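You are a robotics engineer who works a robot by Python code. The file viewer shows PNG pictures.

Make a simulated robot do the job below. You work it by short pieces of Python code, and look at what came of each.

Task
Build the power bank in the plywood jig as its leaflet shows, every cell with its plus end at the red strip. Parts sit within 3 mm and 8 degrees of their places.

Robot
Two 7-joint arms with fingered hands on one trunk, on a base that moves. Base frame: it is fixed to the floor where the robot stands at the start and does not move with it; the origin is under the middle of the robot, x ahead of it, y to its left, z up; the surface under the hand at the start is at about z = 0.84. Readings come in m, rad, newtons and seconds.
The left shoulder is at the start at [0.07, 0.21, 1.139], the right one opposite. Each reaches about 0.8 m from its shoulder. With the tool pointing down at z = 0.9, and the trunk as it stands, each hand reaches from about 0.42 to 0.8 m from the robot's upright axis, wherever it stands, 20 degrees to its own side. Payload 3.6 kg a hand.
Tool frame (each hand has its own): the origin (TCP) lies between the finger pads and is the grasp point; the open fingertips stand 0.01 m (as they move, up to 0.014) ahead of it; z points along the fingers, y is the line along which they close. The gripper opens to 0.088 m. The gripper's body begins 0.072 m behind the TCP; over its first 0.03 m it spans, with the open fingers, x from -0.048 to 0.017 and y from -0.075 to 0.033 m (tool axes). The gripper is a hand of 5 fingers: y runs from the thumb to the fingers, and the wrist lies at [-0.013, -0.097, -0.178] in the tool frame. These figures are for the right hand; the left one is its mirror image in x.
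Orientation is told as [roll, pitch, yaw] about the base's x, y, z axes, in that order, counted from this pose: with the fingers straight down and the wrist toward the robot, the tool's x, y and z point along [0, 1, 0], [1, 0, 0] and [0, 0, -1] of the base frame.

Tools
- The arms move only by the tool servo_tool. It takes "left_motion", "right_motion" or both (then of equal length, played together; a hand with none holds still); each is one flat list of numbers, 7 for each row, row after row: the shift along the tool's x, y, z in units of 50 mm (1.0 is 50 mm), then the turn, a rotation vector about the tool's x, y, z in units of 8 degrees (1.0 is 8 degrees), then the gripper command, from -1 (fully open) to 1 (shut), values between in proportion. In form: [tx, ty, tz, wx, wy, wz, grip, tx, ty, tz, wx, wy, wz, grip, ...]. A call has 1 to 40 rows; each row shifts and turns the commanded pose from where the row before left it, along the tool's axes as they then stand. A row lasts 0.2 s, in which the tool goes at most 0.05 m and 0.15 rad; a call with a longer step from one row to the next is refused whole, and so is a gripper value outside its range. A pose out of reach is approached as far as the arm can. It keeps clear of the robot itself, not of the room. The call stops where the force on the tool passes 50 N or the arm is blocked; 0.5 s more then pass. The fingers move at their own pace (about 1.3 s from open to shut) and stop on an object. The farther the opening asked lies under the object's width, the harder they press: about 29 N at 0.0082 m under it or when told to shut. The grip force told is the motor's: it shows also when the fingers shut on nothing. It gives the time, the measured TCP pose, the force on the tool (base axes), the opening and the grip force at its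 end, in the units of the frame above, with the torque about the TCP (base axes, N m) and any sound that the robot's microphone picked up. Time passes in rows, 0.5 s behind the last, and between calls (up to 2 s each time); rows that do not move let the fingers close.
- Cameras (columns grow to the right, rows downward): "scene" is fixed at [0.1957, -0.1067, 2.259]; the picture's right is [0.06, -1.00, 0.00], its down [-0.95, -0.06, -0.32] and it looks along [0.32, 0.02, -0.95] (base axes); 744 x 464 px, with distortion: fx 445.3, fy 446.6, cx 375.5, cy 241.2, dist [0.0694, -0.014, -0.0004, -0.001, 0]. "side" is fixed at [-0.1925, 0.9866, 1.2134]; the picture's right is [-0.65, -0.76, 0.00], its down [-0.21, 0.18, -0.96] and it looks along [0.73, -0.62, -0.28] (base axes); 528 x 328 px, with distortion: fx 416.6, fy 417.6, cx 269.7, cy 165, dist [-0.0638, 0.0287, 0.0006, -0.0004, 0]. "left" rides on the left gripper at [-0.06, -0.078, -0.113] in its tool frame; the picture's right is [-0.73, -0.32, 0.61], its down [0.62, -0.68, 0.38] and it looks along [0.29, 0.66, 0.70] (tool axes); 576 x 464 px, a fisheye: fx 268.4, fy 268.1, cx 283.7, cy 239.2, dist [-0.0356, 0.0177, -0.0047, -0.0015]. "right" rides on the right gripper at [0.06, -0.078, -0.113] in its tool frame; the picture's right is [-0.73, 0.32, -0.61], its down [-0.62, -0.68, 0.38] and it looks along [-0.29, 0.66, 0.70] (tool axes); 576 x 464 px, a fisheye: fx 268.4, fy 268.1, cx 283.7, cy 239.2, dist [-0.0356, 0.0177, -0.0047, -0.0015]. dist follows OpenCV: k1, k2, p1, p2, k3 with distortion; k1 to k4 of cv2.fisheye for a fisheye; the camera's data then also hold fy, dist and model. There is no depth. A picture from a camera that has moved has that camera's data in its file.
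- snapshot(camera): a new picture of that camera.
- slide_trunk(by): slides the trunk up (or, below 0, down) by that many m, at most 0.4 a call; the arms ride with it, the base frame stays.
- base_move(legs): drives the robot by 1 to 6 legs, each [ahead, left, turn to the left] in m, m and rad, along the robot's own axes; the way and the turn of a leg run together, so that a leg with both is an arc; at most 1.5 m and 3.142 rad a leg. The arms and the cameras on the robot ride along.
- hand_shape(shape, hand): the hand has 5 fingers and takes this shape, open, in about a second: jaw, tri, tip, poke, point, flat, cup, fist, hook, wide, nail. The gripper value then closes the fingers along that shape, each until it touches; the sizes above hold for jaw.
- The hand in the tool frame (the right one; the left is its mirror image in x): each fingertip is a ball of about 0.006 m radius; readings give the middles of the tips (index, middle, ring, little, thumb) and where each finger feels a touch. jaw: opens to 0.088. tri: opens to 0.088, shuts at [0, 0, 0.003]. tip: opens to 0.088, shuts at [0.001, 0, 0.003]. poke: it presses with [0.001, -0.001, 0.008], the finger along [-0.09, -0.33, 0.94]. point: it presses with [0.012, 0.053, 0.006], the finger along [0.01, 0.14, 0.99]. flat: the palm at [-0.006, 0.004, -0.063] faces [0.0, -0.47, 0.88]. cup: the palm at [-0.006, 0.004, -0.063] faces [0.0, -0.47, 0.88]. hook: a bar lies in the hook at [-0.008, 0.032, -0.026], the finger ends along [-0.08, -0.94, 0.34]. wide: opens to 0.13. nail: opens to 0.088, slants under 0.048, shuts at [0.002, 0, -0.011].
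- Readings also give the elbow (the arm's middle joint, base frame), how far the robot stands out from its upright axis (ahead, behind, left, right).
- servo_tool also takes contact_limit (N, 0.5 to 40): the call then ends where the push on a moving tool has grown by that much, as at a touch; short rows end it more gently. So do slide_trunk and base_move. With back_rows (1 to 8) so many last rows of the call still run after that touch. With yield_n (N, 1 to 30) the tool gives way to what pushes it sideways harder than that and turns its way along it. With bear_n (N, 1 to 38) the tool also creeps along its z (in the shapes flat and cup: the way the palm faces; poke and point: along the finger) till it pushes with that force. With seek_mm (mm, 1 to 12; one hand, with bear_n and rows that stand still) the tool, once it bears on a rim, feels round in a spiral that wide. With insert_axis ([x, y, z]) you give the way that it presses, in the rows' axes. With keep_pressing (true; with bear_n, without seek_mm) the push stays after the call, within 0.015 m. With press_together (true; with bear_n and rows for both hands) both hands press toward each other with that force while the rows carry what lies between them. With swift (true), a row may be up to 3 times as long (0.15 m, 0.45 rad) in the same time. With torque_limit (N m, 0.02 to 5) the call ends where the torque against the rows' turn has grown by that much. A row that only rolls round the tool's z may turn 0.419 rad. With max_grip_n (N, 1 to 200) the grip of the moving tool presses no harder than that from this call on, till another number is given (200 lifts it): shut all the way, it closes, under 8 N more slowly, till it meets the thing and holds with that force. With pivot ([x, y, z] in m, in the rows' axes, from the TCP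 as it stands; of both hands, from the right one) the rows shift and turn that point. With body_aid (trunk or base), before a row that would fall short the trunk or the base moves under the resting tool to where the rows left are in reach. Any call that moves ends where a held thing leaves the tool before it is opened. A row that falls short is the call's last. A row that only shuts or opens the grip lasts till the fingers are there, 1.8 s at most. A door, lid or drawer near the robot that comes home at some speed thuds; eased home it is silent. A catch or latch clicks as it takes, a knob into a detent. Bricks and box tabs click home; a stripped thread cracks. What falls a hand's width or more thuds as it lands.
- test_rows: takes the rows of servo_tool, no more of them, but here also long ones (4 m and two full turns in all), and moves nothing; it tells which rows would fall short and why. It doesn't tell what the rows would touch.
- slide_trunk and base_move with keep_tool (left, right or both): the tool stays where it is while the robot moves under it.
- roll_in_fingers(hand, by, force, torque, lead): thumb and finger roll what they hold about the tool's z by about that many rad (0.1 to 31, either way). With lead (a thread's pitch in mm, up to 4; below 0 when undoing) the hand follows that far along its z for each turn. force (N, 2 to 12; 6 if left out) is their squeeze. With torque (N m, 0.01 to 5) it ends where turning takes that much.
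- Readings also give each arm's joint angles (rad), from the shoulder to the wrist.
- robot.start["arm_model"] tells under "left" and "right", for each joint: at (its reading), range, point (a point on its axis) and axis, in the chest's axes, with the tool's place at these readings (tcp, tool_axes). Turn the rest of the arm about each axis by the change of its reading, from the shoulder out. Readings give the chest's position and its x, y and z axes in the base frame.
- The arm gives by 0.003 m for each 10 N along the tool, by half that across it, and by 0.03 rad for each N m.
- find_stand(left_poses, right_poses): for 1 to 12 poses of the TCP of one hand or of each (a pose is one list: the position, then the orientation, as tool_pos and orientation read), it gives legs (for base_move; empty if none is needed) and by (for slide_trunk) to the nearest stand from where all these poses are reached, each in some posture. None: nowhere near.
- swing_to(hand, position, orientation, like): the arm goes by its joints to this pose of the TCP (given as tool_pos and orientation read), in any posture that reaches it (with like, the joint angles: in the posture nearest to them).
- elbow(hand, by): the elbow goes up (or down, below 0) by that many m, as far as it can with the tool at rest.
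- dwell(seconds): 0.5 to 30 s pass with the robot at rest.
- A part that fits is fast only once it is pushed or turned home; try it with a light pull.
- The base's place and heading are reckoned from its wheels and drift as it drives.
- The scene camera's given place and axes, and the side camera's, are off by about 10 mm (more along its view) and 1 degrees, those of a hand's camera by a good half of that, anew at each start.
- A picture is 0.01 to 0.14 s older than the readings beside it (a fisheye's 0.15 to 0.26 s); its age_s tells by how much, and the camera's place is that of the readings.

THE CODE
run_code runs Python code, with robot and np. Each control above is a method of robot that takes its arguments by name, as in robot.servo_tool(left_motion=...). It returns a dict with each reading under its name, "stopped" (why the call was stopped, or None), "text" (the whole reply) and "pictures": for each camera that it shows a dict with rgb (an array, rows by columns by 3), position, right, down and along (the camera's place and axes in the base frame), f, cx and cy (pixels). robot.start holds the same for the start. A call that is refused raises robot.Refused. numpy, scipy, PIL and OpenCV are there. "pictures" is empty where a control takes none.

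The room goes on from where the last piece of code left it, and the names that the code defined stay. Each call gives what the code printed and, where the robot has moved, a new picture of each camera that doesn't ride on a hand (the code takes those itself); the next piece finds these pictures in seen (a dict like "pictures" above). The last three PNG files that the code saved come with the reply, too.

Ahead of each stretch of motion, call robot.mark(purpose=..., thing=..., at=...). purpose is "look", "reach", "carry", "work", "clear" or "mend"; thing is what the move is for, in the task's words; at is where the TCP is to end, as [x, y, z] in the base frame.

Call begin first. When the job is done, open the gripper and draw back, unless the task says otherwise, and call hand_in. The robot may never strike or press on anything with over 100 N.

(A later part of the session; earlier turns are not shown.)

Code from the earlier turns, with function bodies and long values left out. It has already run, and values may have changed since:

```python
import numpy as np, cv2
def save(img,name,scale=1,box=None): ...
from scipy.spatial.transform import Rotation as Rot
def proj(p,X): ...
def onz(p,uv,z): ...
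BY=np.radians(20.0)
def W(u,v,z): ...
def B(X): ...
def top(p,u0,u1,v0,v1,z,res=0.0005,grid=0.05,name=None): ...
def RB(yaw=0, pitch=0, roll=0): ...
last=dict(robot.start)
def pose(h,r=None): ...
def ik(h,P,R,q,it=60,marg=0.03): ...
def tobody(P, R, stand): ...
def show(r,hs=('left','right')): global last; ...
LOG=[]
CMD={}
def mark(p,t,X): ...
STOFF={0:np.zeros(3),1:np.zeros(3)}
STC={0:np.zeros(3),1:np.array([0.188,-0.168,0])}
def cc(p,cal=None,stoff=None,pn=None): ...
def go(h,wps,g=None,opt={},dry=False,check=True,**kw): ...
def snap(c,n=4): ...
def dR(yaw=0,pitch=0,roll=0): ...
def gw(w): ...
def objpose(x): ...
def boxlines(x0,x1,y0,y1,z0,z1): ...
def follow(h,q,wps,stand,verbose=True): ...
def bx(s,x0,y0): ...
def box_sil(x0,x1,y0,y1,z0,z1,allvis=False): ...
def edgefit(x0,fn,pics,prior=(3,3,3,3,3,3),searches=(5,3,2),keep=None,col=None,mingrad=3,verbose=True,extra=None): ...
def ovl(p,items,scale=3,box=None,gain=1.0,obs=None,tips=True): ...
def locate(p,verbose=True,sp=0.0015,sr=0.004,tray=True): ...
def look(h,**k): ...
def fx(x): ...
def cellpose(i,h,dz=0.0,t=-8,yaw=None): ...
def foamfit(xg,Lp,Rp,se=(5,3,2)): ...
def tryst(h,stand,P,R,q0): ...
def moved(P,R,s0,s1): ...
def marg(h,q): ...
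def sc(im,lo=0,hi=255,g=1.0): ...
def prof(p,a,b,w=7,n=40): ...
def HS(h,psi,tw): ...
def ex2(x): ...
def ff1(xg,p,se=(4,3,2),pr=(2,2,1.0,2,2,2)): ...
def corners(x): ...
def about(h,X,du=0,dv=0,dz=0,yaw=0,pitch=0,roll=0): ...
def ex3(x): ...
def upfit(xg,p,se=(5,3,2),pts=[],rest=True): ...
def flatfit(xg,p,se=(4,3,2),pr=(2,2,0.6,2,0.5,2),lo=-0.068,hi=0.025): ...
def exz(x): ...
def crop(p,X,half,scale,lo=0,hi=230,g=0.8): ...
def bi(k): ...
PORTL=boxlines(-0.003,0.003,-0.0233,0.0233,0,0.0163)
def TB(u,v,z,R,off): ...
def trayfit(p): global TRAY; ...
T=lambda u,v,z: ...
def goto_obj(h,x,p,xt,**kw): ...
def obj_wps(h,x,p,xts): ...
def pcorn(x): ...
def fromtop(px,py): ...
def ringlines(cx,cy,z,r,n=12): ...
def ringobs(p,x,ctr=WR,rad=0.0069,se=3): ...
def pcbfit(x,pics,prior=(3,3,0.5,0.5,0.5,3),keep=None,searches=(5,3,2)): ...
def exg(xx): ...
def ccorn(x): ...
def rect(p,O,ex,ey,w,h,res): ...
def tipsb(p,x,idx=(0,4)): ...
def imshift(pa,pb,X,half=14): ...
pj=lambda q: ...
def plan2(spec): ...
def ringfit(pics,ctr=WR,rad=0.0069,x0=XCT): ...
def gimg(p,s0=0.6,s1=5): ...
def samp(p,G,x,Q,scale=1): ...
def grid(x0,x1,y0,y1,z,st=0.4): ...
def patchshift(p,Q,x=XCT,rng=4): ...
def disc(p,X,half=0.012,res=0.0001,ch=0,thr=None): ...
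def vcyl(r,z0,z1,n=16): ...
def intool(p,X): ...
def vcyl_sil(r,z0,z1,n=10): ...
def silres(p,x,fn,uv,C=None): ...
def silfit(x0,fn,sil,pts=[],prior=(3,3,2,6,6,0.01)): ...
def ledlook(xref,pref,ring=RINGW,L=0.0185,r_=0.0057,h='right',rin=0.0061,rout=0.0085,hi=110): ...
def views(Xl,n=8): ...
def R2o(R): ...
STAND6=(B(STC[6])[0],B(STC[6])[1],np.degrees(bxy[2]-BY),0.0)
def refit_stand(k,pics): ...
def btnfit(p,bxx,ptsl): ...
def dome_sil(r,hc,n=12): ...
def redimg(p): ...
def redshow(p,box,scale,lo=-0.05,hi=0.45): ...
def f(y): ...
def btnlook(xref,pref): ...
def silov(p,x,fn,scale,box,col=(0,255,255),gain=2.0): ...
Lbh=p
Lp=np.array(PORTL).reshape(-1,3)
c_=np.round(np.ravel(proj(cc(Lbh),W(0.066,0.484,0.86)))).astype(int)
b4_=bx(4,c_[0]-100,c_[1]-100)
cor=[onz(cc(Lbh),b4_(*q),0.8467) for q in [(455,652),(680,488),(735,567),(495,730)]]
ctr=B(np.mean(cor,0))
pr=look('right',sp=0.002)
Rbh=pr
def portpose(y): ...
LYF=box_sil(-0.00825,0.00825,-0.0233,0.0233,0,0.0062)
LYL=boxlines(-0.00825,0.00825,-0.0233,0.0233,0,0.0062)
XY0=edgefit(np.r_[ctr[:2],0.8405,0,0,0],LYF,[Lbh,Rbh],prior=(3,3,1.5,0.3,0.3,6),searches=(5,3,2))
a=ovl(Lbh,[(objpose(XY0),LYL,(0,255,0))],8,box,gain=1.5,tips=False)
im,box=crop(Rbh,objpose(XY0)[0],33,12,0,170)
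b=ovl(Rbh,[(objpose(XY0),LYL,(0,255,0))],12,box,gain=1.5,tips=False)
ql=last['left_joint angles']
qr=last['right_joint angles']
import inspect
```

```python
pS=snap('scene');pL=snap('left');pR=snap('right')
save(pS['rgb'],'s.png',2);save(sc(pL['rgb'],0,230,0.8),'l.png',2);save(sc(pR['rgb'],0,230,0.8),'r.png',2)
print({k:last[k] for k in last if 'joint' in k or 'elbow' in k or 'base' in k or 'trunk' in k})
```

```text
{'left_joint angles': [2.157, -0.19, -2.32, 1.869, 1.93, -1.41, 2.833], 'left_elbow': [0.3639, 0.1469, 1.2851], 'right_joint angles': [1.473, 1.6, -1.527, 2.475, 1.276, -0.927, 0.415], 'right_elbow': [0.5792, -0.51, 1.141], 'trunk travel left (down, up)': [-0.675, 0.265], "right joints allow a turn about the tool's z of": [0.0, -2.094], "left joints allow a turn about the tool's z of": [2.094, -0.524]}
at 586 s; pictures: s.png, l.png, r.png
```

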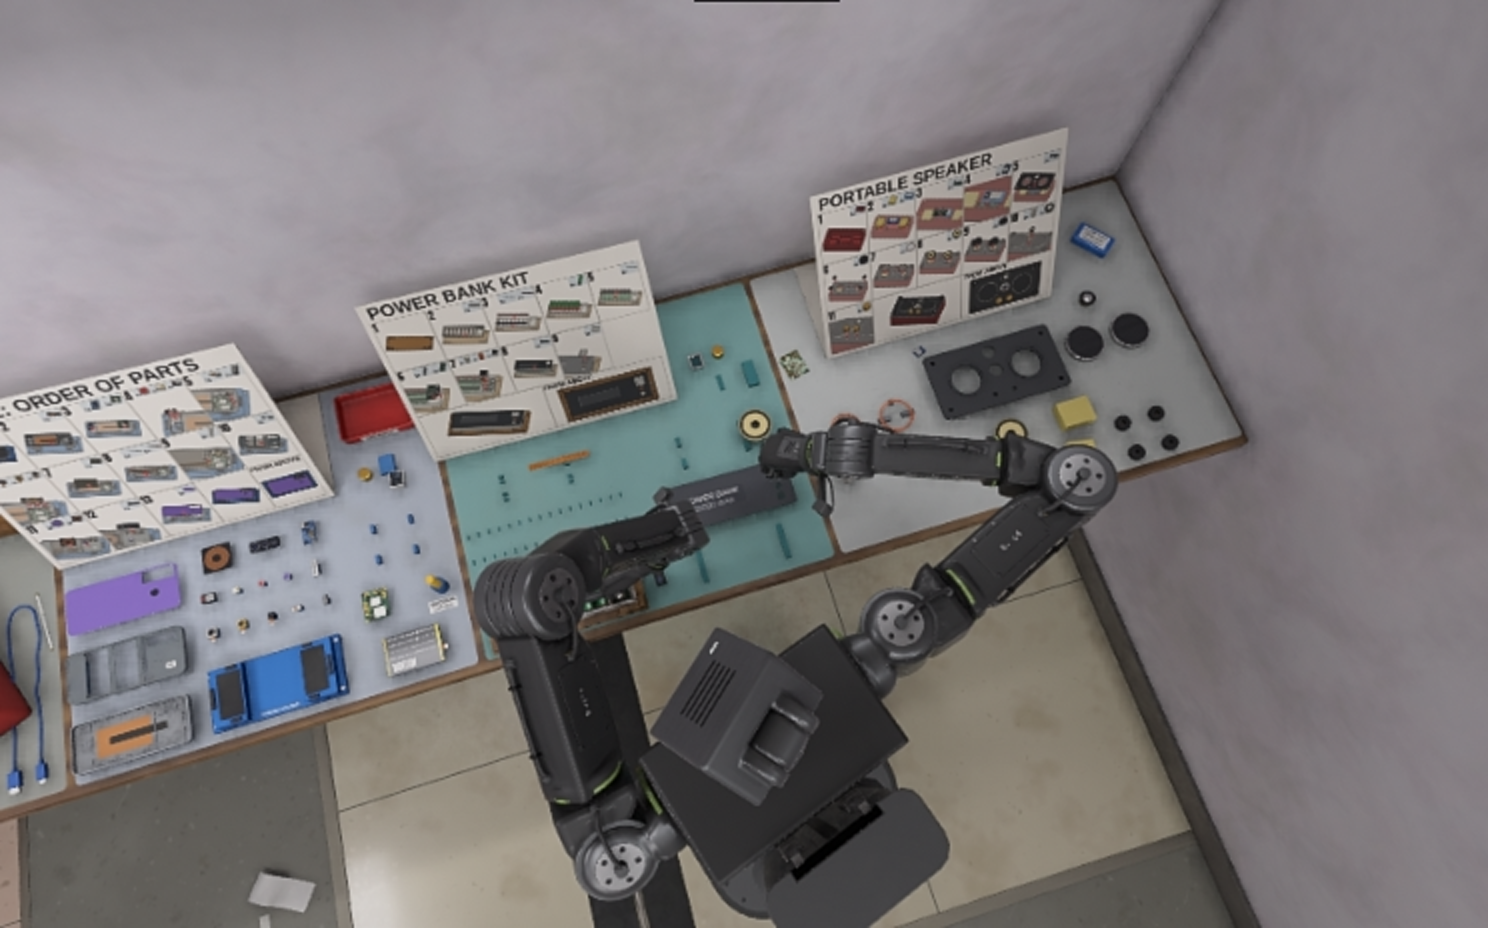

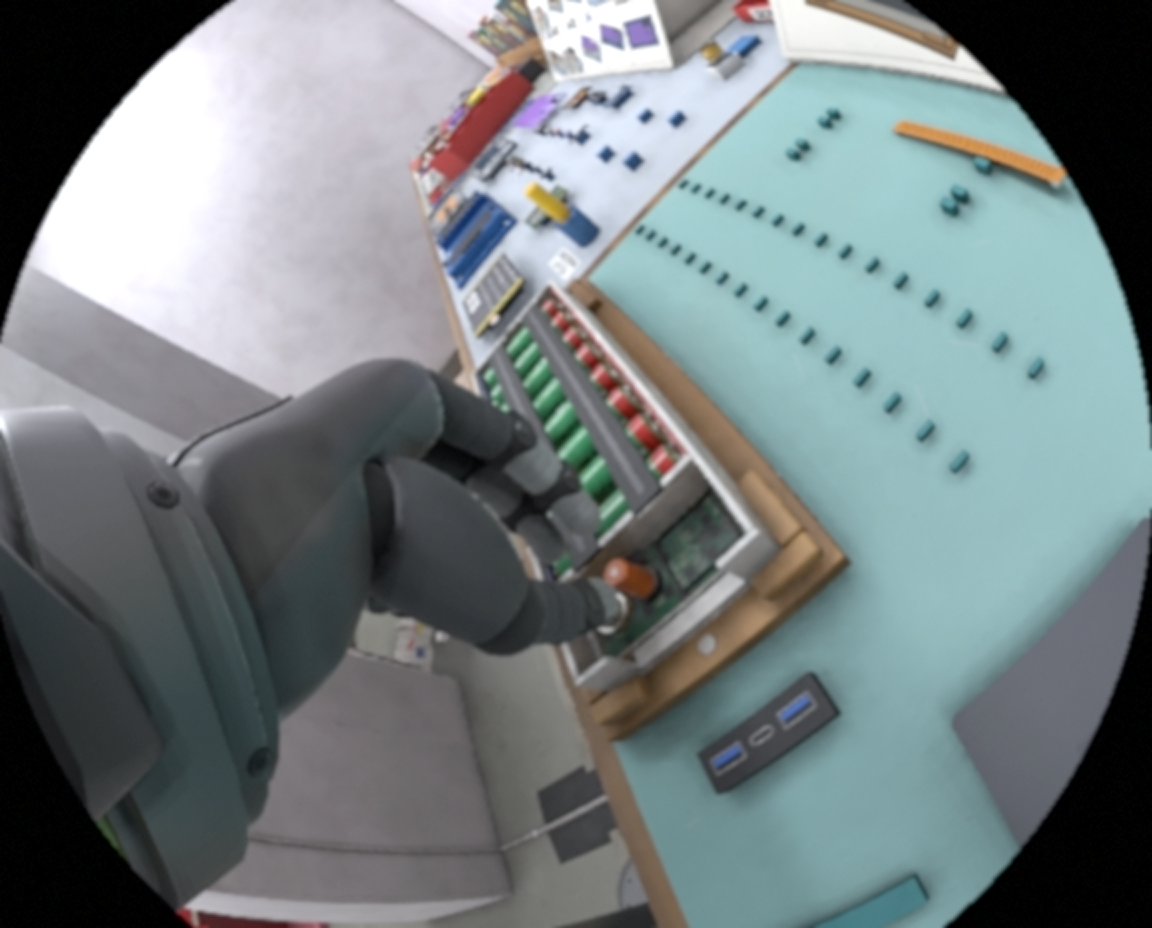

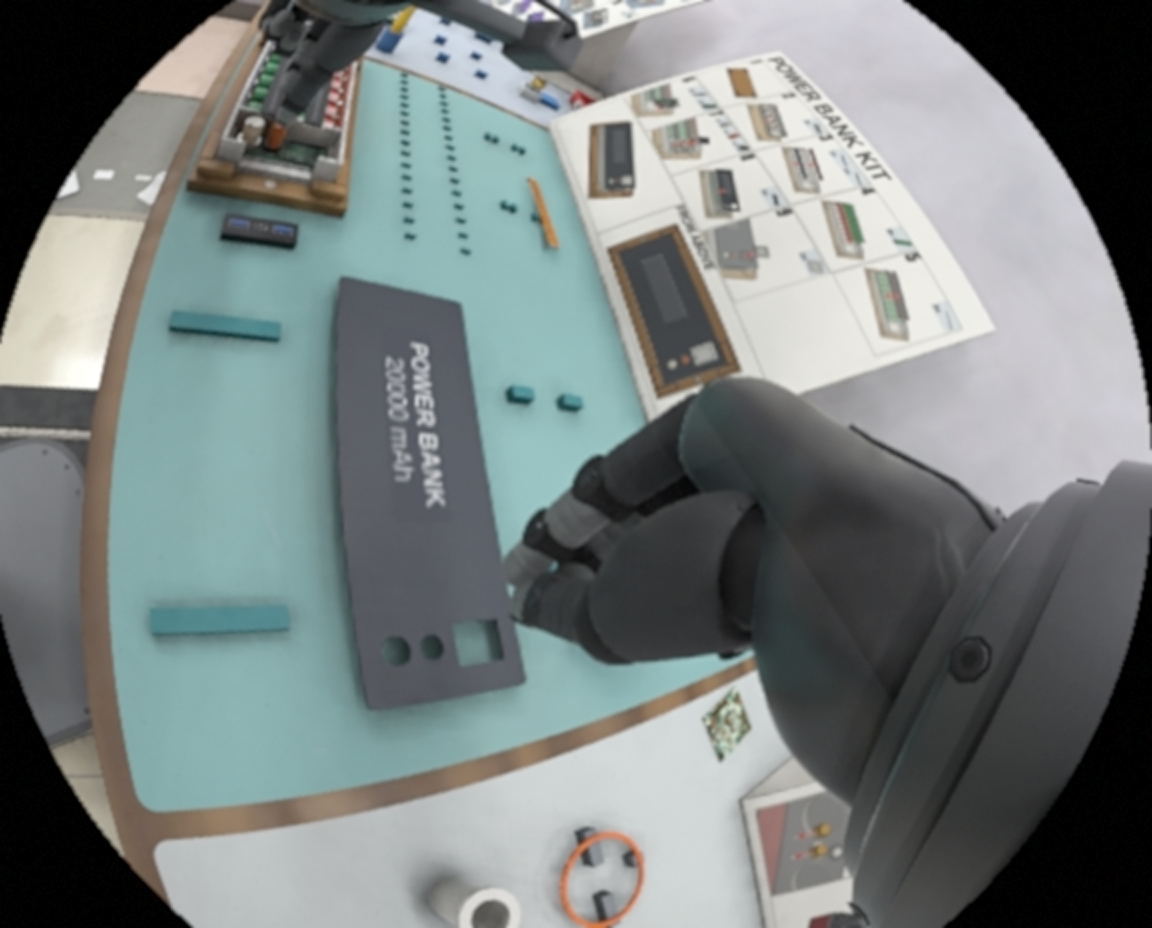

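```python
qR=last['right_joint angles'];qL=last['left_joint angles']
def seqR(l0,l1):
    return [(W(.2,.52,.93),RB(20,0)),(W(.109,.4896,.89),RB(2,l0)),(W(.109,.4896,.850),RB(2,l0)),(W(.125,.49,.857),RB(2,l1)),(W(.135,.49,.90),RB(2,l1-15)),(W(.123,.49,.89),RB(87,0)),(W(.123,.49,.856),RB(87,0)),(W(.065,.4886,.875),RB(86,0))]
for st in [STAND6,(0.12,0.122,18.4,0),(0.217,0.122,0,0),(0.15,0.122,0,0),(0.1,0.122,0,0),(0.15,0.122,8,0),(0.217,0.122,18.4,0.08),(0.217,0.122,18.4,-0.08),(0.15,0.10,0,0)]:
    o=[]
    for l0 in (-15,-25,-35):
        q,e=follow('right',qR,seqR(l0,l0+75),st,verbose=False);o.append(np.round(np.array(e)*1000).astype(int).tolist())
    eL=[]
    for y in (-87,87):
        q,e=follow('left',qL,[(W(-.115,.505,.93),RB(0 if y<0 else 80)),(W(-.265,.762,.91),RB(y)),(W(-.265,.762,.858),RB(y)),(W(-.1,.6,.93),RB(y)),(W(.044,.506,.88),RB(y))],st,verbose=False);eL.append(np.round(np.array(e)*1000).astype(int).tolist())
    print(st);print('  R',o);print('  L',eL)
seen_t=set()
for i,p in enumerate(LOG):
    if isinstance(p,dict) and 'tips' in p:
        t=np.round(p['tips']*1000).astype(int)
        k=(tuple(t[2]//6),tuple(t[1]//8))
        if k not in seen_t: seen_t.add(k);print(i,p.get('name',p.get('cam')),t.tolist())
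```

```text
(np.float64(0.2169915461513606), np.float64(0.12193829955695605), np.float64(18.38817227376516), 0.0)
  R [[17, 0, 0, 0, 0, 0, 0, 0], [17, 12, 23, 0, 0, 0, 0, 0], [17, 48, 60, 35, 0, 0, 0, 0]]
  L [[0, 109, 183, 93, 0], [0, 63, 68, 51, 0]]
(0.12, 0.122, 18.4, 0)
  R [[44, 51, 21, 1, 0, 0, 0, 0], [44, 58, 54, 31, 0, 0, 0, 0], [44, 69, 79, 63, 0, 0, 0, 0]]
  L [[0, 76, 436, 118, 0], [0, 27, 53, 9, 0]]
(0.217, 0.122, 0, 0)
  R [[6, 0, 2, 0, 0, 0, 0, 0], [6, 25, 34, 12, 0, 0, 0, 0], [6, 58, 68, 45, 0, 0, 0, 0]]
  L [[14, 70, 72, 53, 0], [59, 49, 0, 10, 12]]
(0.15, 0.122, 0, 0)
  R [[5, 0, 0, 0, 0, 0, 0, 0], [5, 14, 25, 0, 0, 0, 0, 0], [5, 51, 63, 40, 0, 0, 0, 0]]
  L [[18, 45, 46, 28, 0], [12, 16, 0, 0, 1]]
(0.1, 0.122, 0, 0)
  R [[4, 0, 0, 0, 0, 0, 0, 0], [4, 12, 23, 0, 0, 0, 0, 0], [4, 47, 59, 34, 0, 1, 1, 2]]
  L [[19, 28, 30, 12, 0], [0, 0, 0, 0, 0]]
(0.15, 0.122, 8, 0)
  R [[12, 4, 0, 0, 0, 0, 0, 0], [12, 13, 25, 2, 0, 0, 0, 0], [12, 49, 62, 36, 0, 0, 0, 0]]
  L [[0, 60, 63, 44, 0], [0, 0, 0, 0, 0]]
(0.217, 0.122, 18.4, 0.08)
  R [[11, 0, 5, 0, 0, 0, 0, 0], [11, 32, 41, 15, 0, 0, 0, 0], [11, 69, 80, 53, 0, 0, 0, 0]]
  L [[0, 201, 217, 159, 0], [0, 96, 256, 68, 0]]
(0.217, 0.122, 18.4, -0.08)
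  R [[16, 2, 0, 0, 0, 0, 0, 0], [16, 7, 0, 0, 0, 0, 0, 0], [16, 17, 33, 9, 0, 0, 0, 0]]
  L [[0, 110, 108, 90, 0], [0, 58, 59, 20, 0]]
(0.15, 0.1, 0, 0)
  R [[0, 0, 0, 0, 0, 0, 0, 0], [0, 4, 15, 0, 0, 0, 0, 0], [0, 40, 51, 26, 0, 0, 0, 0]]
  L [[3, 58, 60, 42, 0], [6, 8, 0, 0, 0]]
13 right [[5, 49, 2], [-9, 50, 3], [-24, 50, 0], [-36, 48, -16], [0, -50, 1]]
16 right [[5, 47, 3], [-9, 43, 2], [-24, 42, 0], [-36, 43, -12], [1, -51, 1]]
18 right [[5, 43, 4], [-8, 42, 4], [-23, 42, 1], [-35, 38, -10], [0, -47, 2]]
19 left [[-5, 49, 2], [9, 50, 2], [23, 50, 0], [36, 48, -16], [0, -49, 1]]
29 right [[6, 50, 2], [-7, 49, 4], [-19, -5, -55], [-31, -6, -55], [-1, -45, 2]]
33 right [[7, 48, 3], [-7, 47, 2], [-21, -6, -47], [-30, -6, -52], [-1, -47, 2]]
37 left [[-5, 58, -3], [9, 58, -1], [23, 59, -4], [36, 56, -21], [0, -58, -3]]
39 left [[-6, 47, 3], [9, 44, 3], [23, 44, 0], [34, 40, -12], [-1, -44, 3]]
56 left [[-5, 54, -1], [9, 55, 0], [23, 55, -3], [36, 53, -19], [0, -56, -2]]
59 left [[-7, 13, 4], [8, 13, 3], [21, -6, -46], [32, -7, -53], [0, -13, 3]]
63 left [[-7, 3, 4], [6, 5, 3], [20, -6, -52], [30, -7, -54], [0, -8, 2]]
64 left [[-7, 3, 4], [7, 6, 3], [21, -4, -55], [31, -6, -59], [0, -6, 3]]
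66 left [[-7, 3, 4], [8, 6, 4], [21, -4, -55], [32, -5, -60], [0, -6, 3]]
76 left [[-7, 10, 3], [7, 10, 4], [21, -6, -47], [30, -7, -52], [1, -11, 1]]
78 left [[-7, 24, 2], [8, 25, 2], [21, -6, -47], [30, -7, -52], [0, -24, 1]]
79 right [[7, 14, 3], [-8, 14, 3], [-21, -6, -47], [-31, -8, -52], [0, -15, 2]]
80 right [[7, 2, 2], [-7, 4, 3], [-21, -5, -51], [-30, -7, -56], [-1, -9, 2]]
81 right [[7, 2, 2], [-8, 4, 4], [-22, -4, -55], [-32, -5, -59], [-1, -9, 2]]
93 left [[-7, 16, 3], [7, 16, 4], [20, -6, -47], [32, -7, -53], [0, -16, 2]]
94 right [[7, 16, 4], [-7, 16, 3], [-21, -6, -47], [-31, -6, -52], [0, -17, 3]]
96 left [[-8, 12, 4], [7, 14, 3], [20, -6, -53], [31, -7, -57], [0, -13, 2]]
97 left [[-8, 12, 3], [7, 14, 3], [21, -4, -55], [31, -6, -58], [0, -13, 2]]
100 left [[-8, 16, 4], [6, 16, 4], [21, -5, -51], [30, -7, -57], [1, -18, 2]]
114 left [[-6, 17, 4], [8, 17, 3], [22, -6, -46], [31, -7, -52], [-1, -17, 3]]
116 right [[7, 15, 3], [-7, 14, 3], [-20, -6, -51], [-30, -7, -56], [0, -12, 2]]
119 right [[6, 13, 3], [-7, 15, 5], [-21, -4, -56], [-31, -6, -59], [-1, -14, 2]]
126 right [[7, 8, 4], [-7, 9, 4], [-22, -7, -46], [-30, -7, -52], [1, -9, 3]]
129 right [[7, 31, 4], [-6, 31, 3], [-22, -7, -46], [-30, -7, -52], [0, -31, 3]]
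130 left [[-7, 13, 3], [8, 14, 3], [21, -6, -51], [30, -7, -55], [0, -13, 2]]
131 left [[-7, 13, 3], [8, 14, 3], [21, -4, -55], [31, -4, -60], [0, -13, 2]]
139 left [[-6, 7, 3], [7, 5, 2], [20, -6, -47], [31, -7, -52], [0, -10, 3]]
148 left [[-8, 7, 2], [8, 6, 3], [21, -6, -46], [31, -6, -52], [-1, -9, 3]]
150 left [[-8, 13, 3], [6, 12, 3], [20, -7, -52], [30, -6, -57], [0, -15, 2]]
155 left [[-8, 15, 3], [8, 16, 4], [21, -4, -55], [30, -5, -59], [1, -16, 2]]
164 left [[-7, 17, 5], [7, 16, 4], [21, -4, -56], [31, -4, -59], [0, -17, 3]]
185 left [[-1, 50, 2], [7, -3, -38], [20, -6, -47], [31, -7, -53], [0, -50, 2]]
188 left [[-3, 8, -11], [7, -3, -41], [21, -6, -48], [29, -8, -54], [-2, -13, -12]]
189 left [[-2, 9, -11], [7, -1, -48], [21, -4, -54], [32, -5, -58], [-2, -13, -11]]
197 left [[-4, 3, -11], [8, -2, -48], [21, -4, -54], [31, -5, -57], [-2, -6, -12]]
199 left [[0, 3, 2], [7, -3, -35], [21, -6, -42], [32, -8, -47], [-10, 0, -32]]
200 left [[-1, 1, 3], [8, -3, -40], [21, -7, -46], [30, -7, -52], [-5, -3, -34]]
204 right [[2, 18, -10], [-7, -3, -39], [-22, -7, -46], [-31, -7, -52], [2, -18, -13]]
211 right [[3, 10, -11], [-7, -3, -42], [-21, -6, -48], [-30, -7, -54], [3, -13, -12]]
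212 right [[3, 8, -12], [-7, -3, -49], [-21, -4, -54], [-31, -5, -58], [2, -13, -11]]
215 left [[-2, 15, -10], [7, -3, -40], [21, -7, -47], [30, -7, -52], [-2, -15, -11]]
217 left [[-3, 11, -10], [7, -4, -45], [21, -7, -51], [30, -6, -56], [-2, -12, -11]]
223 left [[-2, 6, -12], [7, -2, -49], [21, -4, -55], [31, -5, -58], [-2, -6, -14]]
225 left [[-2, 14, -10], [8, -3, -40], [21, -6, -48], [30, -7, -52], [-3, -15, -10]]
262 right [[3, 4, -10], [-7, -3, -40], [-21, -6, -47], [-31, -7, -51], [2, -6, -11]]
266 right [[4, 2, -10], [-7, -2, -48], [-21, -5, -54], [-31, -6, -58], [3, -6, -12]]
345 right [[2, 2, 3], [-7, -3, -46], [-21, -7, -51], [-30, -7, -56], [0, -6, 2]]
385 left [[-8, 49, 2], [7, 50, 4], [21, -6, -46], [31, -7, -51], [0, -50, 1]]
393 left [[-7, 4, 4], [8, 7, 4], [21, -5, -50], [31, -6, -55], [1, -9, 3]]
at 586 s; pictures: none, as the robot has not moved
```

```python
for dz in (-0.04,-0.06,-0.08,-0.11,-0.14):
    st=(STAND6[0],STAND6[1],STAND6[2],dz)
    q0,_=follow('right',qR,[pose('right')],st,verbose=False)
    o=[]
    for l0 in (-20,-25,-30):
        q,e=follow('right',q0,[(W(.17,.50,.91),RB(8,-5)),(W(.109,.4896,.875),RB(2,l0)),(W(.109,.4896,.850),RB(2,l0)),(W(.122,.49,.857),RB(2,l0+75)),(W(.135,.49,.90),RB(2,l0+60)),(W(.123,.49,.89),RB(87,0)),(W(.123,.49,.856),RB(87,0)),(W(.065,.4886,.875),RB(86,0))],st,verbose=False);o.append(np.round(np.array(e)*1000).astype(int).tolist())
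    print(dz,o)
r=go('right',[(W(.17,.50,.91),RB(8,-5)),(W(.109,.4896,.875),RB(2,-25)),(W(.109,.4896,.850),RB(2,-25))],dry=True);print(r['text'][:700])
r=go('left',[(W(.04,.49,.935),RB(87)),(W(-.17,.61,.95),RB(87))],dry=True)
pR=locate(pR,sp=0.002);pL=locate(pL,sp=0.002)
a=top(cc(pR),0.08,0.22,0.43,0.53,0.8415,res=0.0002,grid=0.01);b=top(cc(pL),0.08,0.22,0.43,0.53,0.8415,res=0.0002,grid=0.01)
save(np.vstack([a,b]),'a.png',1)
print(B(cc(pR)['position']),B(cc(pL)['position']))
```

```text
-0.04 [[29, 0, 0, 0, 0, 0, 0, 0], [29, 3, 12, 0, 0, 0, 0, 0], [29, 21, 30, 5, 0, 0, 0, 0]]
-0.06 [[28, 0, 0, 0, 0, 0, 0, 0], [28, 0, 5, 0, 0, 0, 0, 0], [28, 14, 23, 0, 0, 0, 0, 0]]
-0.08 [[25, 0, 0, 0, 0, 0, 0, 0], [25, 0, 0, 0, 0, 0, 0, 0], [25, 5, 15, 0, 0, 0, 0, 0]]
-0.11 [[19, 0, 0, 0, 0, 0, 0, 0], [19, 0, 0, 0, 0, 0, 0, 0], [19, 0, 3, 0, 0, 0, 0, 0]]
-0.14 [[10, 0, 0, 0, 0, 0, 0, 0], [10, 0, 0, 0, 0, 0, 0, 0], [10, 0, 0, 0, 0, 0, 0, 0]]
11 rows: right hand would fall short: row 2, 3, 4, 5, 6, 7, 8, 9, 10 (row 2: joint 4 at its end (1 is at the shoulder); short by 0.029 m and 0.122 rad; the last pose is in reach with the trunk moved by 0.05 m; with body_aid the robot looks for a place from which the rows are in reach)
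right hand would fall short: row 2, 3, 4, 5, 6, 7, 8, 9, 10 (row 2: joint 4 at its end (1 is at the shoulder); short by 0.029 m and 0.122 rad; the last pose is in reach with the trunk moved by 0.05 m; with body_aid the robot looks for a place from which the rows are in reach)
right fingertips at the last pose, as now bent (base frame): [[0.5, 0.073, 0.849], [0.505, 0.06, 0.849], [0.482, 0.036, 0.893], [0.482, 0.026, 0.897], [0.497, 0.064, 0.846]]
10 rows: every row is in reach
right 421 pts 97 ridge 32 med 0.19 corr [-0.6  2.1  0.9] [0.02 0.02 0.07] sd [0.2 0.2 0.4] tool [333.9 561.3 948.6] [49.9  -0.32 -0.19]
left 420 pts 1 ridge 62 med 0.08 corr [-0.4  1.3 -1.2] [-0.28 -0.27 -0.05] sd [0.4 0.5 0.8] tool [ 49.8 483.1 900.1] [87.38 -5.03  5.24]
[0.35396308 0.47074893 1.06728075] [0.14873638 0.55186007 1.00648251]
at 586 s; pictures: scene, side, a.png
```

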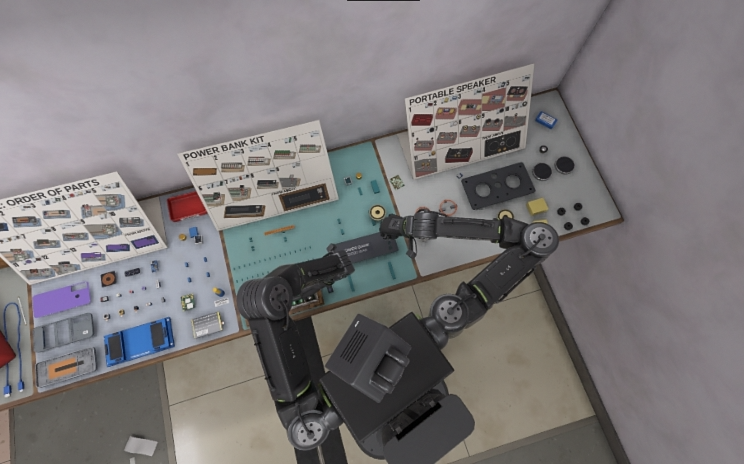

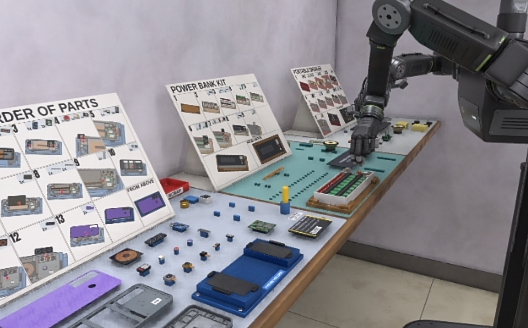

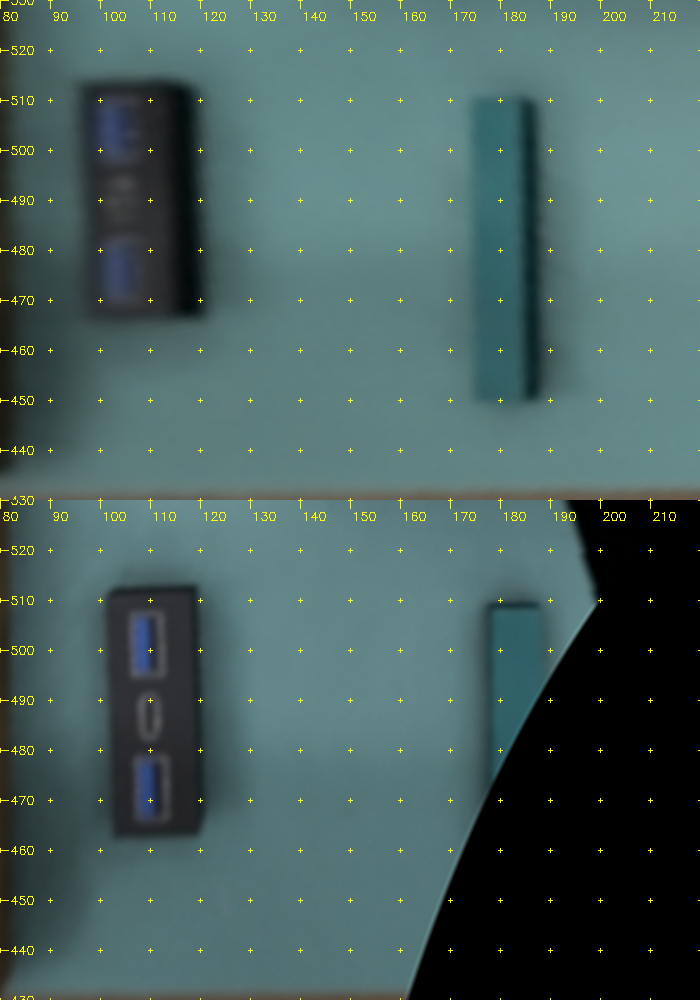

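```python
print([j['range'] for j in robot.start['arm_model']['right']['joints']] if isinstance(robot.start['arm_model']['right'],dict) and 'joints' in robot.start['arm_model']['right'] else robot.start['arm_model']['right'])
for dz in (0,0.06,-0.12):
    st=(STAND6[0],STAND6[1],STAND6[2],dz);print('dz',dz)
    q0,_=follow('right',qR,[pose('right')],st,verbose=False)
    q,e=follow('right',q0,[(W(.17,.52,.91),RB(30,5)),(W(.109,.4896,.875),RB(2,-10)),(W(.109,.4896,.850),RB(2,-25)),(W(.122,.49,.857),RB(2,20)),(W(.122,.49,.857),RB(2,50)),(W(.123,.49,.89),RB(87,0))],st)
for l0 in (-10,-15,-20,-25):
    r=go('right',[(W(.17,.53,.91),RB(40,10)),(W(.115,.495,.885),RB(12,0)),(W(.109,.4896,.870),RB(2,l0)),(W(.109,.4896,.847),RB(2,l0)),(W(.122,.49,.853),RB(2,50))],dry=True)
print({k:last[k] for k in last if 'chest' in k})
```

```text
{'at': [2.19283, 0.26337, -1.72753, 1.51861, 1.54113, -1.4207, 1.24843], 'range': [[-1.15192, 2.96706], [-0.40143, 2.56563], [-2.56563, 2.56563], [0.03491, 2.51327], [-2.86234, 2.86234], [-1.41372, 1.41372], [-3.00197, 3.00197]], 'point': [[0.0602, -0.1172, 0.0003], [0.0602, -0.1851, 0.0018], [0.132, -0.2079, 0.0548], [0.3081, -0.2334, 0.1783], [0.362, -0.1544, 0.1983], [0.4294, 0.0317, 0.2051], [0.4633, 0.0297, 0.1618]], 'axis': [[-0.0002, -0.9998, 0.0221], [0.5896, -0.018, -0.8075], [0.7798, -0.2478, 0.5749], [-0.5496, 0.1689, 0.8182], [0.3401, 0.9398, 0.0344], [0.7465, -0.2921, 0.5979], [0.6163, -0.0351, -0.7867]], 'slides': [False, False, False, False, False, False, False], 'tcp': [0.5295, 0.0365, 0.0287], 'tool_axes': [[0.0013, 0.999, -0.0436], [0.9998, -0.0005, 0.0184], [0.0183, -0.0436, -0.9989]]}
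dz 0
[170. 520. 910.] err 1.9 end 0.1 [ 1.57  0.76 -1.75  2.41  0.87 -1.41  1.54] elbow [0.5  0.55 1.13]
[109. 490. 875.] err 0.2 end 0.0 [ 2.05 -0.12 -2.3   2.26  1.05 -1.41  2.76] elbow [0.25 0.5  1.26]
[109. 490. 850.] err 23.1 end 23.1 [ 2.09 -0.4  -2.45  2.21  1.03 -1.41  3.  ] elbow [0.19 0.45 1.26]
[122. 490. 857.] err 1.4 end 0.2 [ 2.14  0.07 -2.42  2.14  1.41 -0.8   2.28] elbow [0.31 0.51 1.29]
[122. 490. 857.] err 0.2 end 0.0 [ 1.9   0.3  -2.28  1.81  2.07 -0.93  1.44] elbow [0.37 0.55 1.22]
[123. 490. 890.] err 0.0 end 0.0 [ 2.04  0.55 -2.36  2.27  0.95 -0.37  0.88] elbow [0.45 0.54 1.24]
dz 0.06
[170. 520. 910.] err 0.1 end 0.1 [ 1.31  0.76 -1.72  2.35  0.65 -1.41  1.49] elbow [0.5  0.54 1.13]
[109. 490. 875.] err 0.1 end 0.0 [ 1.89 -0.21 -2.42  2.16  0.93 -1.41  2.85] elbow [0.23 0.5  1.27]
[109. 490. 850.] err 35.1 end 35.1 [ 1.88 -0.4  -2.57  2.08  0.93 -1.41  3.  ] elbow [0.18 0.47 1.26]
[122. 490. 857.] err 11.3 end 0.0 [ 1.99 -0.02 -2.51  2.06  1.23 -0.76  2.42] elbow [0.28 0.52 1.3 ]
[122. 490. 857.] err 0.1 end 0.0 [ 1.79  0.23 -2.37  1.73  2.02 -0.82  1.42] elbow [0.35 0.56 1.24]
[123. 490. 890.] err 0.2 end 0.0 [ 1.88  0.49 -2.42  2.19  0.55 -0.36  1.17] elbow [0.43 0.55 1.26]
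dz -0.12
[170. 520. 910.] err 0.1 end 0.0 [ 1.96  0.76 -1.66  2.38  1.34 -1.41  1.46] elbow [0.5  0.53 1.11]
[109. 490. 875.] err 0.1 end 0.0 [ 2.33  0.08 -2.05  2.33  1.34 -1.41  2.48] elbow [0.32 0.48 1.22]
[109. 490. 850.] err 0.0 end 0.0 [ 2.45 -0.28 -2.2   2.37  1.26 -1.41  2.86] elbow [0.23 0.41 1.23]
[122. 490. 857.] err 0.1 end 0.0 [ 2.33  0.28 -2.17  2.17  1.75 -1.04  1.96] elbow [0.38 0.49 1.22]
[122. 490. 857.] err 0.0 end 0.0 [ 2.07  0.41 -2.09  1.85  2.2  -1.2   1.44] elbow [0.41 0.54 1.15]
[123. 490. 890.] err 0.1 end 0.1 [ 2.06  0.76 -1.92  2.28  1.63 -0.73  0.35] elbow [0.51 0.52 1.12]
22 rows: right hand would fall short: row 5, 6, 7, 8, 9, 10, 11, 14, 15, 16, 17, 18, 19, 20, 21, 22 (row 5: the arm would meet the other arm; short by 0.004 m and 0.0 rad; the last pose is in reach with the trunk moved by 0.1 m; with body_aid the robot looks for a place from which the rows are in reach)
23 rows: right hand would fall short: row 5, 6, 7, 8, 9, 10, 12, 13, 15, 16, 17, 18, 19, 20, 21, 22, 23 (row 5: the arm would meet the other arm; short by 0.006 m and 0.017 rad; the last pose is in reach with the trunk moved by 0.1 m; with body_aid the robot looks for a place from which the rows are in reach)
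25 rows: right hand would fall short: row 6, 7, 8, 9, 10, 13, 14, 16, 17, 18, 19, 20, 21, 22, 23, 24 (row 6: the arm would meet the other arm; short by 0.021 m and 0.07 rad; the last pose is in reach with the trunk moved by 0.1 m; with body_aid the robot looks for a place from which the rows are in reach)
26 rows: right hand would fall short: row 5, 6, 7, 8, 9, 10, 12, 13, 14, 16, 17, 18, 19, 20, 21, 22, 23, 24, 25, 26 (row 5: the arm would meet the other arm; short by 0.005 m and 0.0 rad; the last pose is in reach with the trunk moved by 0.1 m; with body_aid the robot looks for a place from which the rows are in reach)
{'chest position': [0.1903, -0.1605, 1.1395], 'chest axes': [[0.7826, 0.6226, -0.002], [-0.6226, 0.7826, 0.0017], [0.0026, -0.0001, 1.0]]}
at 586 s; pictures: scene, side
```

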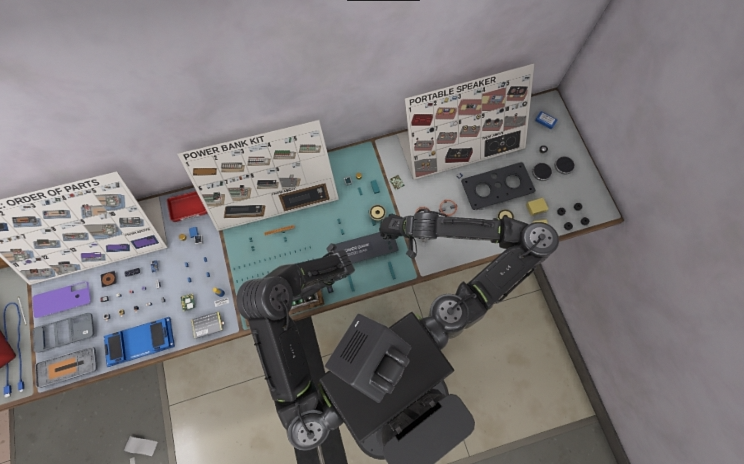

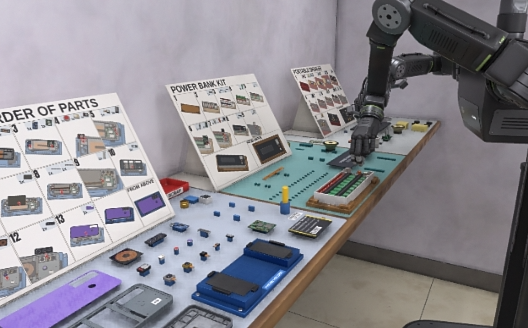

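```python
import itertools,time
t0=time.time()
qn=[1.4,0.5,-1.4,2.0,1.0,-0.9,1.2]
res=[]
for u,v,th,dz in itertools.product((0.05,0.13,0.217),(0.03,0.08,0.122),(-15,0,18),(0,-0.08)):
    st=(u,v,th,dz)
    q=np.array(qn,float)
    q,e=ik('right',*tobody(W(.122,.49,.87),RB(2,20),st),q,marg=0.0,it=80)
    q,e=follow('right',q,[(W(.109,.4896,.848),RB(2,-25))],st,verbose=False);q25=q.copy()
    q,e2=follow('right',q,[(W(.122,.49,.855),RB(2,52)),(W(.123,.49,.89),RB(87,0)),(W(.065,.4886,.87),RB(86,0))],st,verbose=False)
    q,eL=follow('left',qL,[(W(-.115,.55,.93),RB(80)),(W(-.265,.762,.91),RB(87)),(W(-.265,.762,.858),RB(87)),(W(-.1,.6,.93),RB(87)),(W(.044,.506,.88),RB(87))],st,verbose=False)
    print(st,'R',round(e[0]*1000),np.round(np.array(e2)*1000).astype(int),np.round(q25,2),'L',np.round(np.array(eL[1:])*1000).astype(int))
print(time.time()-t0)
```

```text
(0.05, 0.03, -15, 0) R 0 [0 0 0] [ 1.55  0.17 -2.16  2.05  0.16 -1.41  2.07] L [19  0 15  8]
(0.05, 0.03, -15, -0.08) R 0 [0 0 0] [ 1.76  0.21 -2.06  2.17  0.37 -1.41  2.02] L [49  5 45 36]
(0.05, 0.03, 0, 0) R 10 [0 0 0] [ 1.91  0.12 -2.57  2.23  0.32 -1.41  2.6 ] L [46 71 59  0]
(0.05, 0.03, 0, -0.08) R 0 [0 0 0] [ 2.11  0.21 -2.45  2.38  0.46 -1.41  2.5 ] L [34 55 20  8]
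(0.05, 0.03, 18, 0) R 43 [0 0 0] [ 1.82  0.87 -2.57  2.43  0.05 -1.41  2.29] L [249 255 210  44]
(0.05, 0.03, 18, -0.08) R 39 [0 0 0] [ 2.17  0.71 -2.57  2.51  0.45 -1.41  2.32] L [213 242 223  44]
(0.05, 0.08, -15, 0) R 0 [0 0 0] [ 1.96 -0.28 -2.53  2.2   0.38 -1.41  2.74] L [32  0 19  8]
(0.05, 0.08, -15, -0.08) R 0 [0 0 0] [ 2.07 -0.02 -2.28  2.33  0.48 -1.41  2.46] L [64  9 51 31]
(0.05, 0.08, 0, 0) R 31 [0 0 0] [ 2.01 -0.04 -2.57  2.35  0.49 -1.41  2.74] L [0 1 0 0]
(0.05, 0.08, 0, -0.08) R 2 [0 0 0] [ 2.28 -0.1  -2.54  2.51  0.57 -1.41  2.88] L [11  6  4  0]
(0.05, 0.08, 18, 0) R 50 [221 213   0] [-0.25  0.51 -0.59  2.51 -0.67 -1.41  0.98] L [ 65 230  54  34]
(0.05, 0.08, 18, -0.08) R 64 [1 0 0] [ 2.3  -0.02 -2.57  2.51  0.95 -1.41  2.88] L [ 51 153 124  32]
(0.05, 0.122, -15, 0) R 12 [0 0 0] [ 2.06 -0.4  -2.54  2.31  0.45 -1.41  2.9 ] L [44  0 27 18]
(0.05, 0.122, -15, -0.08) R 0 [0 0 0] [ 2.26 -0.24 -2.34  2.46  0.57 -1.41  2.77] L [78 24 60 22]
(0.05, 0.122, 0, 0) R 36 [0 0 0] [ 2.13 -0.33 -2.57  2.44  0.68 -1.41  3.  ] L [0 0 0 0]
(0.05, 0.122, 0, -0.08) R 28 [0 0 0] [ 2.32 -0.3  -2.47  2.51  0.76 -1.41  3.  ] L [4 0 0 0]
(0.05, 0.122, 18, 0) R 79 [3 0 0] [ 2.15 -0.18 -2.57  2.51  0.98 -1.41  3.  ] L [20 34  7 28]
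(0.05, 0.122, 18, -0.08) R 79 [8 0 0] [ 2.28 -0.2  -2.57  2.51  1.03 -1.41  3.  ] L [20 17  7 24]
(0.13, 0.03, -15, 0) R 0 [0 0 0] [ 1.68 -0.18 -2.23  1.88  0.39 -1.41  2.26] L [41  8 31 27]
(0.13, 0.03, -15, -0.08) R 0 [0 0 0] [ 1.86 -0.11 -2.08  2.    0.55 -1.41  2.17] L [78  1 66 61]
(0.13, 0.03, 0, 0) R 0 [0 0 0] [ 1.93 -0.2  -2.5   2.07  0.56 -1.41  2.7 ] L [ 61 107  44   0]
(0.13, 0.03, 0, -0.08) R 0 [0 0 0] [ 2.09 -0.04 -2.32  2.2   0.67 -1.41  2.51] L [70 76 51  6]
(0.13, 0.03, 18, 0) R 37 [0 0 0] [ 1.99  0.14 -2.57  2.26  0.64 -1.41  2.7 ] L [248 268 254   3]
(0.13, 0.03, 18, -0.08) R 8 [0 0 0] [ 2.26  0.06 -2.57  2.43  0.77 -1.41  2.8 ] L [235 259 239   5]
(0.13, 0.08, -15, 0) R 3 [0 0 0] [ 1.91 -0.4  -2.36  2.03  0.55 -1.41  2.6 ] L [66  0 49 41]
(0.13, 0.08, -15, -0.08) R 0 [0 0 0] [ 2.08 -0.27 -2.16  2.15  0.68 -1.41  2.47] L [104   0  85  74]
(0.13, 0.08, 0, 0) R 5 [0 0 0] [ 2.05 -0.4  -2.53  2.2   0.69 -1.41  2.93] L [1 6 0 0]
(0.13, 0.08, 0, -0.08) R 0 [0 0 0] [ 2.24 -0.23 -2.34  2.33  0.79 -1.41  2.76] L [5 0 7 0]
(0.13, 0.08, 18, 0) R 38 [0 0 0] [ 2.12 -0.23 -2.57  2.36  0.91 -1.41  3.  ] L [ 79 168  90   0]
(0.13, 0.08, 18, -0.08) R 10 [0 0 0] [ 2.33 -0.16 -2.52  2.51  0.91 -1.41  3.  ] L [145 163  46   0]
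(0.13, 0.122, -15, 0) R 22 [0 0 0] [ 1.96 -0.4  -2.33  2.14  0.58 -1.41  2.65] L [87  0 64 50]
(0.13, 0.122, -15, -0.08) R 0 [0 0 0] [ 2.24 -0.4  -2.15  2.26  0.78 -1.41  2.67] L [124  15 100  79]
(0.13, 0.122, 0, 0) R 26 [0 0 0] [ 2.09 -0.4  -2.49  2.31  0.7  -1.41  3.  ] L [0 0 0 0]
(0.13, 0.122, 0, -0.08) R 0 [0 0 0] [ 2.35 -0.38 -2.28  2.41  0.91 -1.41  2.94] L [15  0  9  0]
(0.13, 0.122, 18, 0) R 47 [0 0 0] [ 2.11 -0.27 -2.55  2.4   0.94 -1.41  3.  ] L [26 53  9  0]
(0.13, 0.122, 18, -0.08) R 28 [1 0 0] [ 2.36 -0.25 -2.38  2.51  1.11 -1.41  3.  ] L [19 37  3  0]
(0.217, 0.03, -15, 0) R 2 [34 27  0] [ 1.6  -0.4  -2.15  1.63  0.49 -1.41  2.16] L [50 59 42 44]
(0.217, 0.03, -15, -0.08) R 0 [33 26  0] [ 1.84 -0.37 -2.02  1.74  0.67 -1.41  2.13] L [ 90  32 182 280]
(0.217, 0.03, 0, 0) R 0 [0 0 0] [ 1.85 -0.34 -2.36  1.82  0.7  -1.41  2.53] L [ 96 230 160   0]
(0.217, 0.03, 0, -0.08) R 0 [0 0 0] [ 2.03 -0.24 -2.2   1.94  0.82 -1.41  2.42] L [210 193  57  11]
(0.217, 0.03, 18, 0) R 2 [0 0 0] [ 1.99 -0.23 -2.57  2.06  0.84 -1.41  2.85] L [255 411 450   0]
(0.217, 0.03, 18, -0.08) R 0 [0 0 0] [ 2.19 -0.1  -2.42  2.19  0.93 -1.41  2.71] L [196 430 257   0]
(0.217, 0.08, -15, 0) R 23 [10  4  0] [ 1.69 -0.4  -2.17  1.8   0.54 -1.41  2.28] L [82  0 70 70]
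(0.217, 0.08, -15, -0.08) R 13 [10  4  0] [ 1.98 -0.4  -2.03  1.91  0.76 -1.41  2.3 ] L [125   0 111 112]
(0.217, 0.08, 0, 0) R 16 [0 0 0] [ 1.93 -0.4  -2.35  1.95  0.78 -1.41  2.64] L [19 31  2  0]
(0.217, 0.08, 0, -0.08) R 0 [0 0 0] [ 2.18 -0.38 -2.19  2.05  0.95 -1.41  2.6 ] L [ 29  17 188 278]
(0.217, 0.08, 18, 0) R 4 [0 0 0] [ 2.05 -0.4  -2.54  2.15  0.97 -1.41  3.  ] L [140 223 110   0]
(0.217, 0.08, 18, -0.08) R 0 [0 0 0] [ 2.28 -0.27 -2.37  2.27  1.07 -1.41  2.87] L [236 201  66   0]
(0.217, 0.122, -15, 0) R 42 [0 0 0] [ 1.75 -0.4  -2.17  1.92  0.57 -1.41  2.36] L [109   0  94  92]
(0.217, 0.122, -15, -0.08) R 28 [0 0 0] [ 2.06 -0.4  -2.    2.03  0.81 -1.41  2.38] L [210   0 138 136]
(0.217, 0.122, 0, 0) R 35 [0 0 0] [ 1.97 -0.4  -2.3   2.05  0.81 -1.41  2.68] L [24  0 10 12]
(0.217, 0.122, 0, -0.08) R 13 [0 0 0] [ 2.25 -0.4  -2.13  2.15  1.02 -1.41  2.67] L [53  0 38 31]
(0.217, 0.122, 18, 0) R 24 [0 0 0] [ 2.08 -0.4  -2.46  2.21  1.02 -1.41  3.  ] L [60 73 45  0]
(0.217, 0.122, 18, -0.08) R 0 [0 0 0] [ 2.35 -0.39 -2.29  2.32  1.19 -1.41  2.97] L [53 56 17  0]
28.78872585296631
at 586 s; pictures: none, as the robot has not moved
```

```python
CMD['left']=pose('left');CMD['right']=pose('right')
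wp=[(W(.045,.487,.945),RB(88)),(W(-.20,.52,.965),RB(100))]
go('left',wp,dry=True)
mark('clear','red button',wp[-1][0])
r=go('left',wp,g=gw(0.036),gspan=(0.3,1))
print(r['robot x, y, heading'],r['stands out'])
```

```text
10 rows: every row is in reach
left uvz [-200.1  520.4  965.7] rpy [ 0.2  0.  99.9] F [ 0.4 -0.5  0.8] w 0.0356 gf 0.1 q [2.293, 0.469, -2.567, 1.827, 1.672, -1.386, 2.447]
{'time_s': 588.1, "left joints allow a turn about the tool's z of": [3.491, 0.0], 'stops so far': '1, the hardest at 60 N'} {}
  err mm [-0.1  0.4  0.7] deg [-0.23 -0.04 -0.14]
[0.1887, -0.1622, 0.67] [0.572, 0.267, 0.408, 0.584]
at 588 s; pictures: scene, side
```

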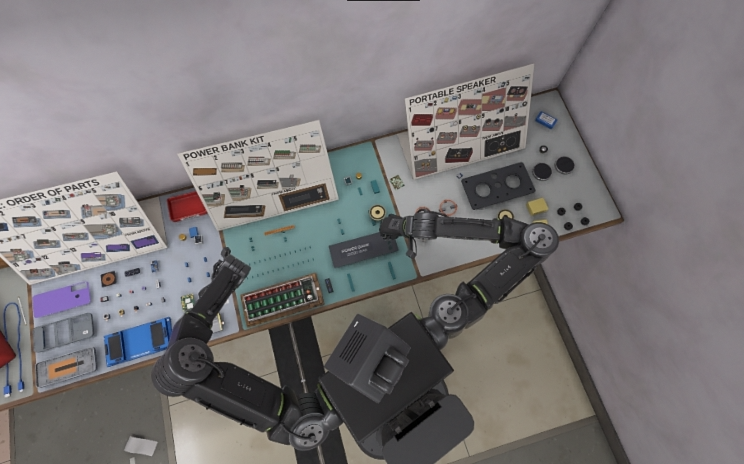

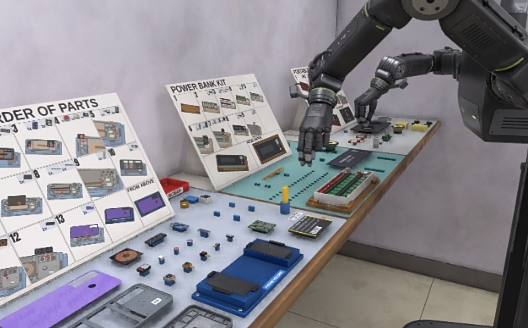

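```python
mark('mend','port block',W(.38,.485,.948))
r=robot.base_move(legs=[[-0.003,0.089,-0.321]]);show(r)
x,y,th=r['robot x, y, heading'];print(x,y,th,r['chest position'],r['chest axes'])
STAND7=(*B(np.array([x,y,0]))[:2],np.degrees(th-BY),0.0);print(STAND7)
STOFF[7]=STOFF[6].copy();STC[7]=np.array([x,y,0]);STAND=7
CMD['left']=pose('left');CMD['right']=pose('right')
```

```text
left uvz [-139.7  613.3  966.1] rpy [ 0.2 -0.1 81.1] F [ 0.7 -0.2 -0.4] w 0.0357 gf 0.0 q [2.295, 0.468, -2.569, 1.831, 1.672, -1.386, 2.452]
right uvz [381.9 483.3 946.7] rpy [-0.2 -0.2 31.2] F [ 0.2 -0.6  0.2] w 0.0 gf 2.9 q [1.471, 1.602, -1.529, 2.473, 1.274, -0.922, 0.414]
{'time_s': 589.6, 'stops so far': '1, the hardest at 60 N'} {}
0.1411 -0.083 0.352 [0.1441, -0.0829, 1.1394] [[0.9399, 0.3414, -0.0024], [-0.3414, 0.9399, 0.0016], [0.0028, -0.0007, 1.0]]
(np.float64(0.12625352974848225), np.float64(0.10420295689686118), np.float64(0.1681143886049769), 0.0)
at 590 s; pictures: scene, side
```

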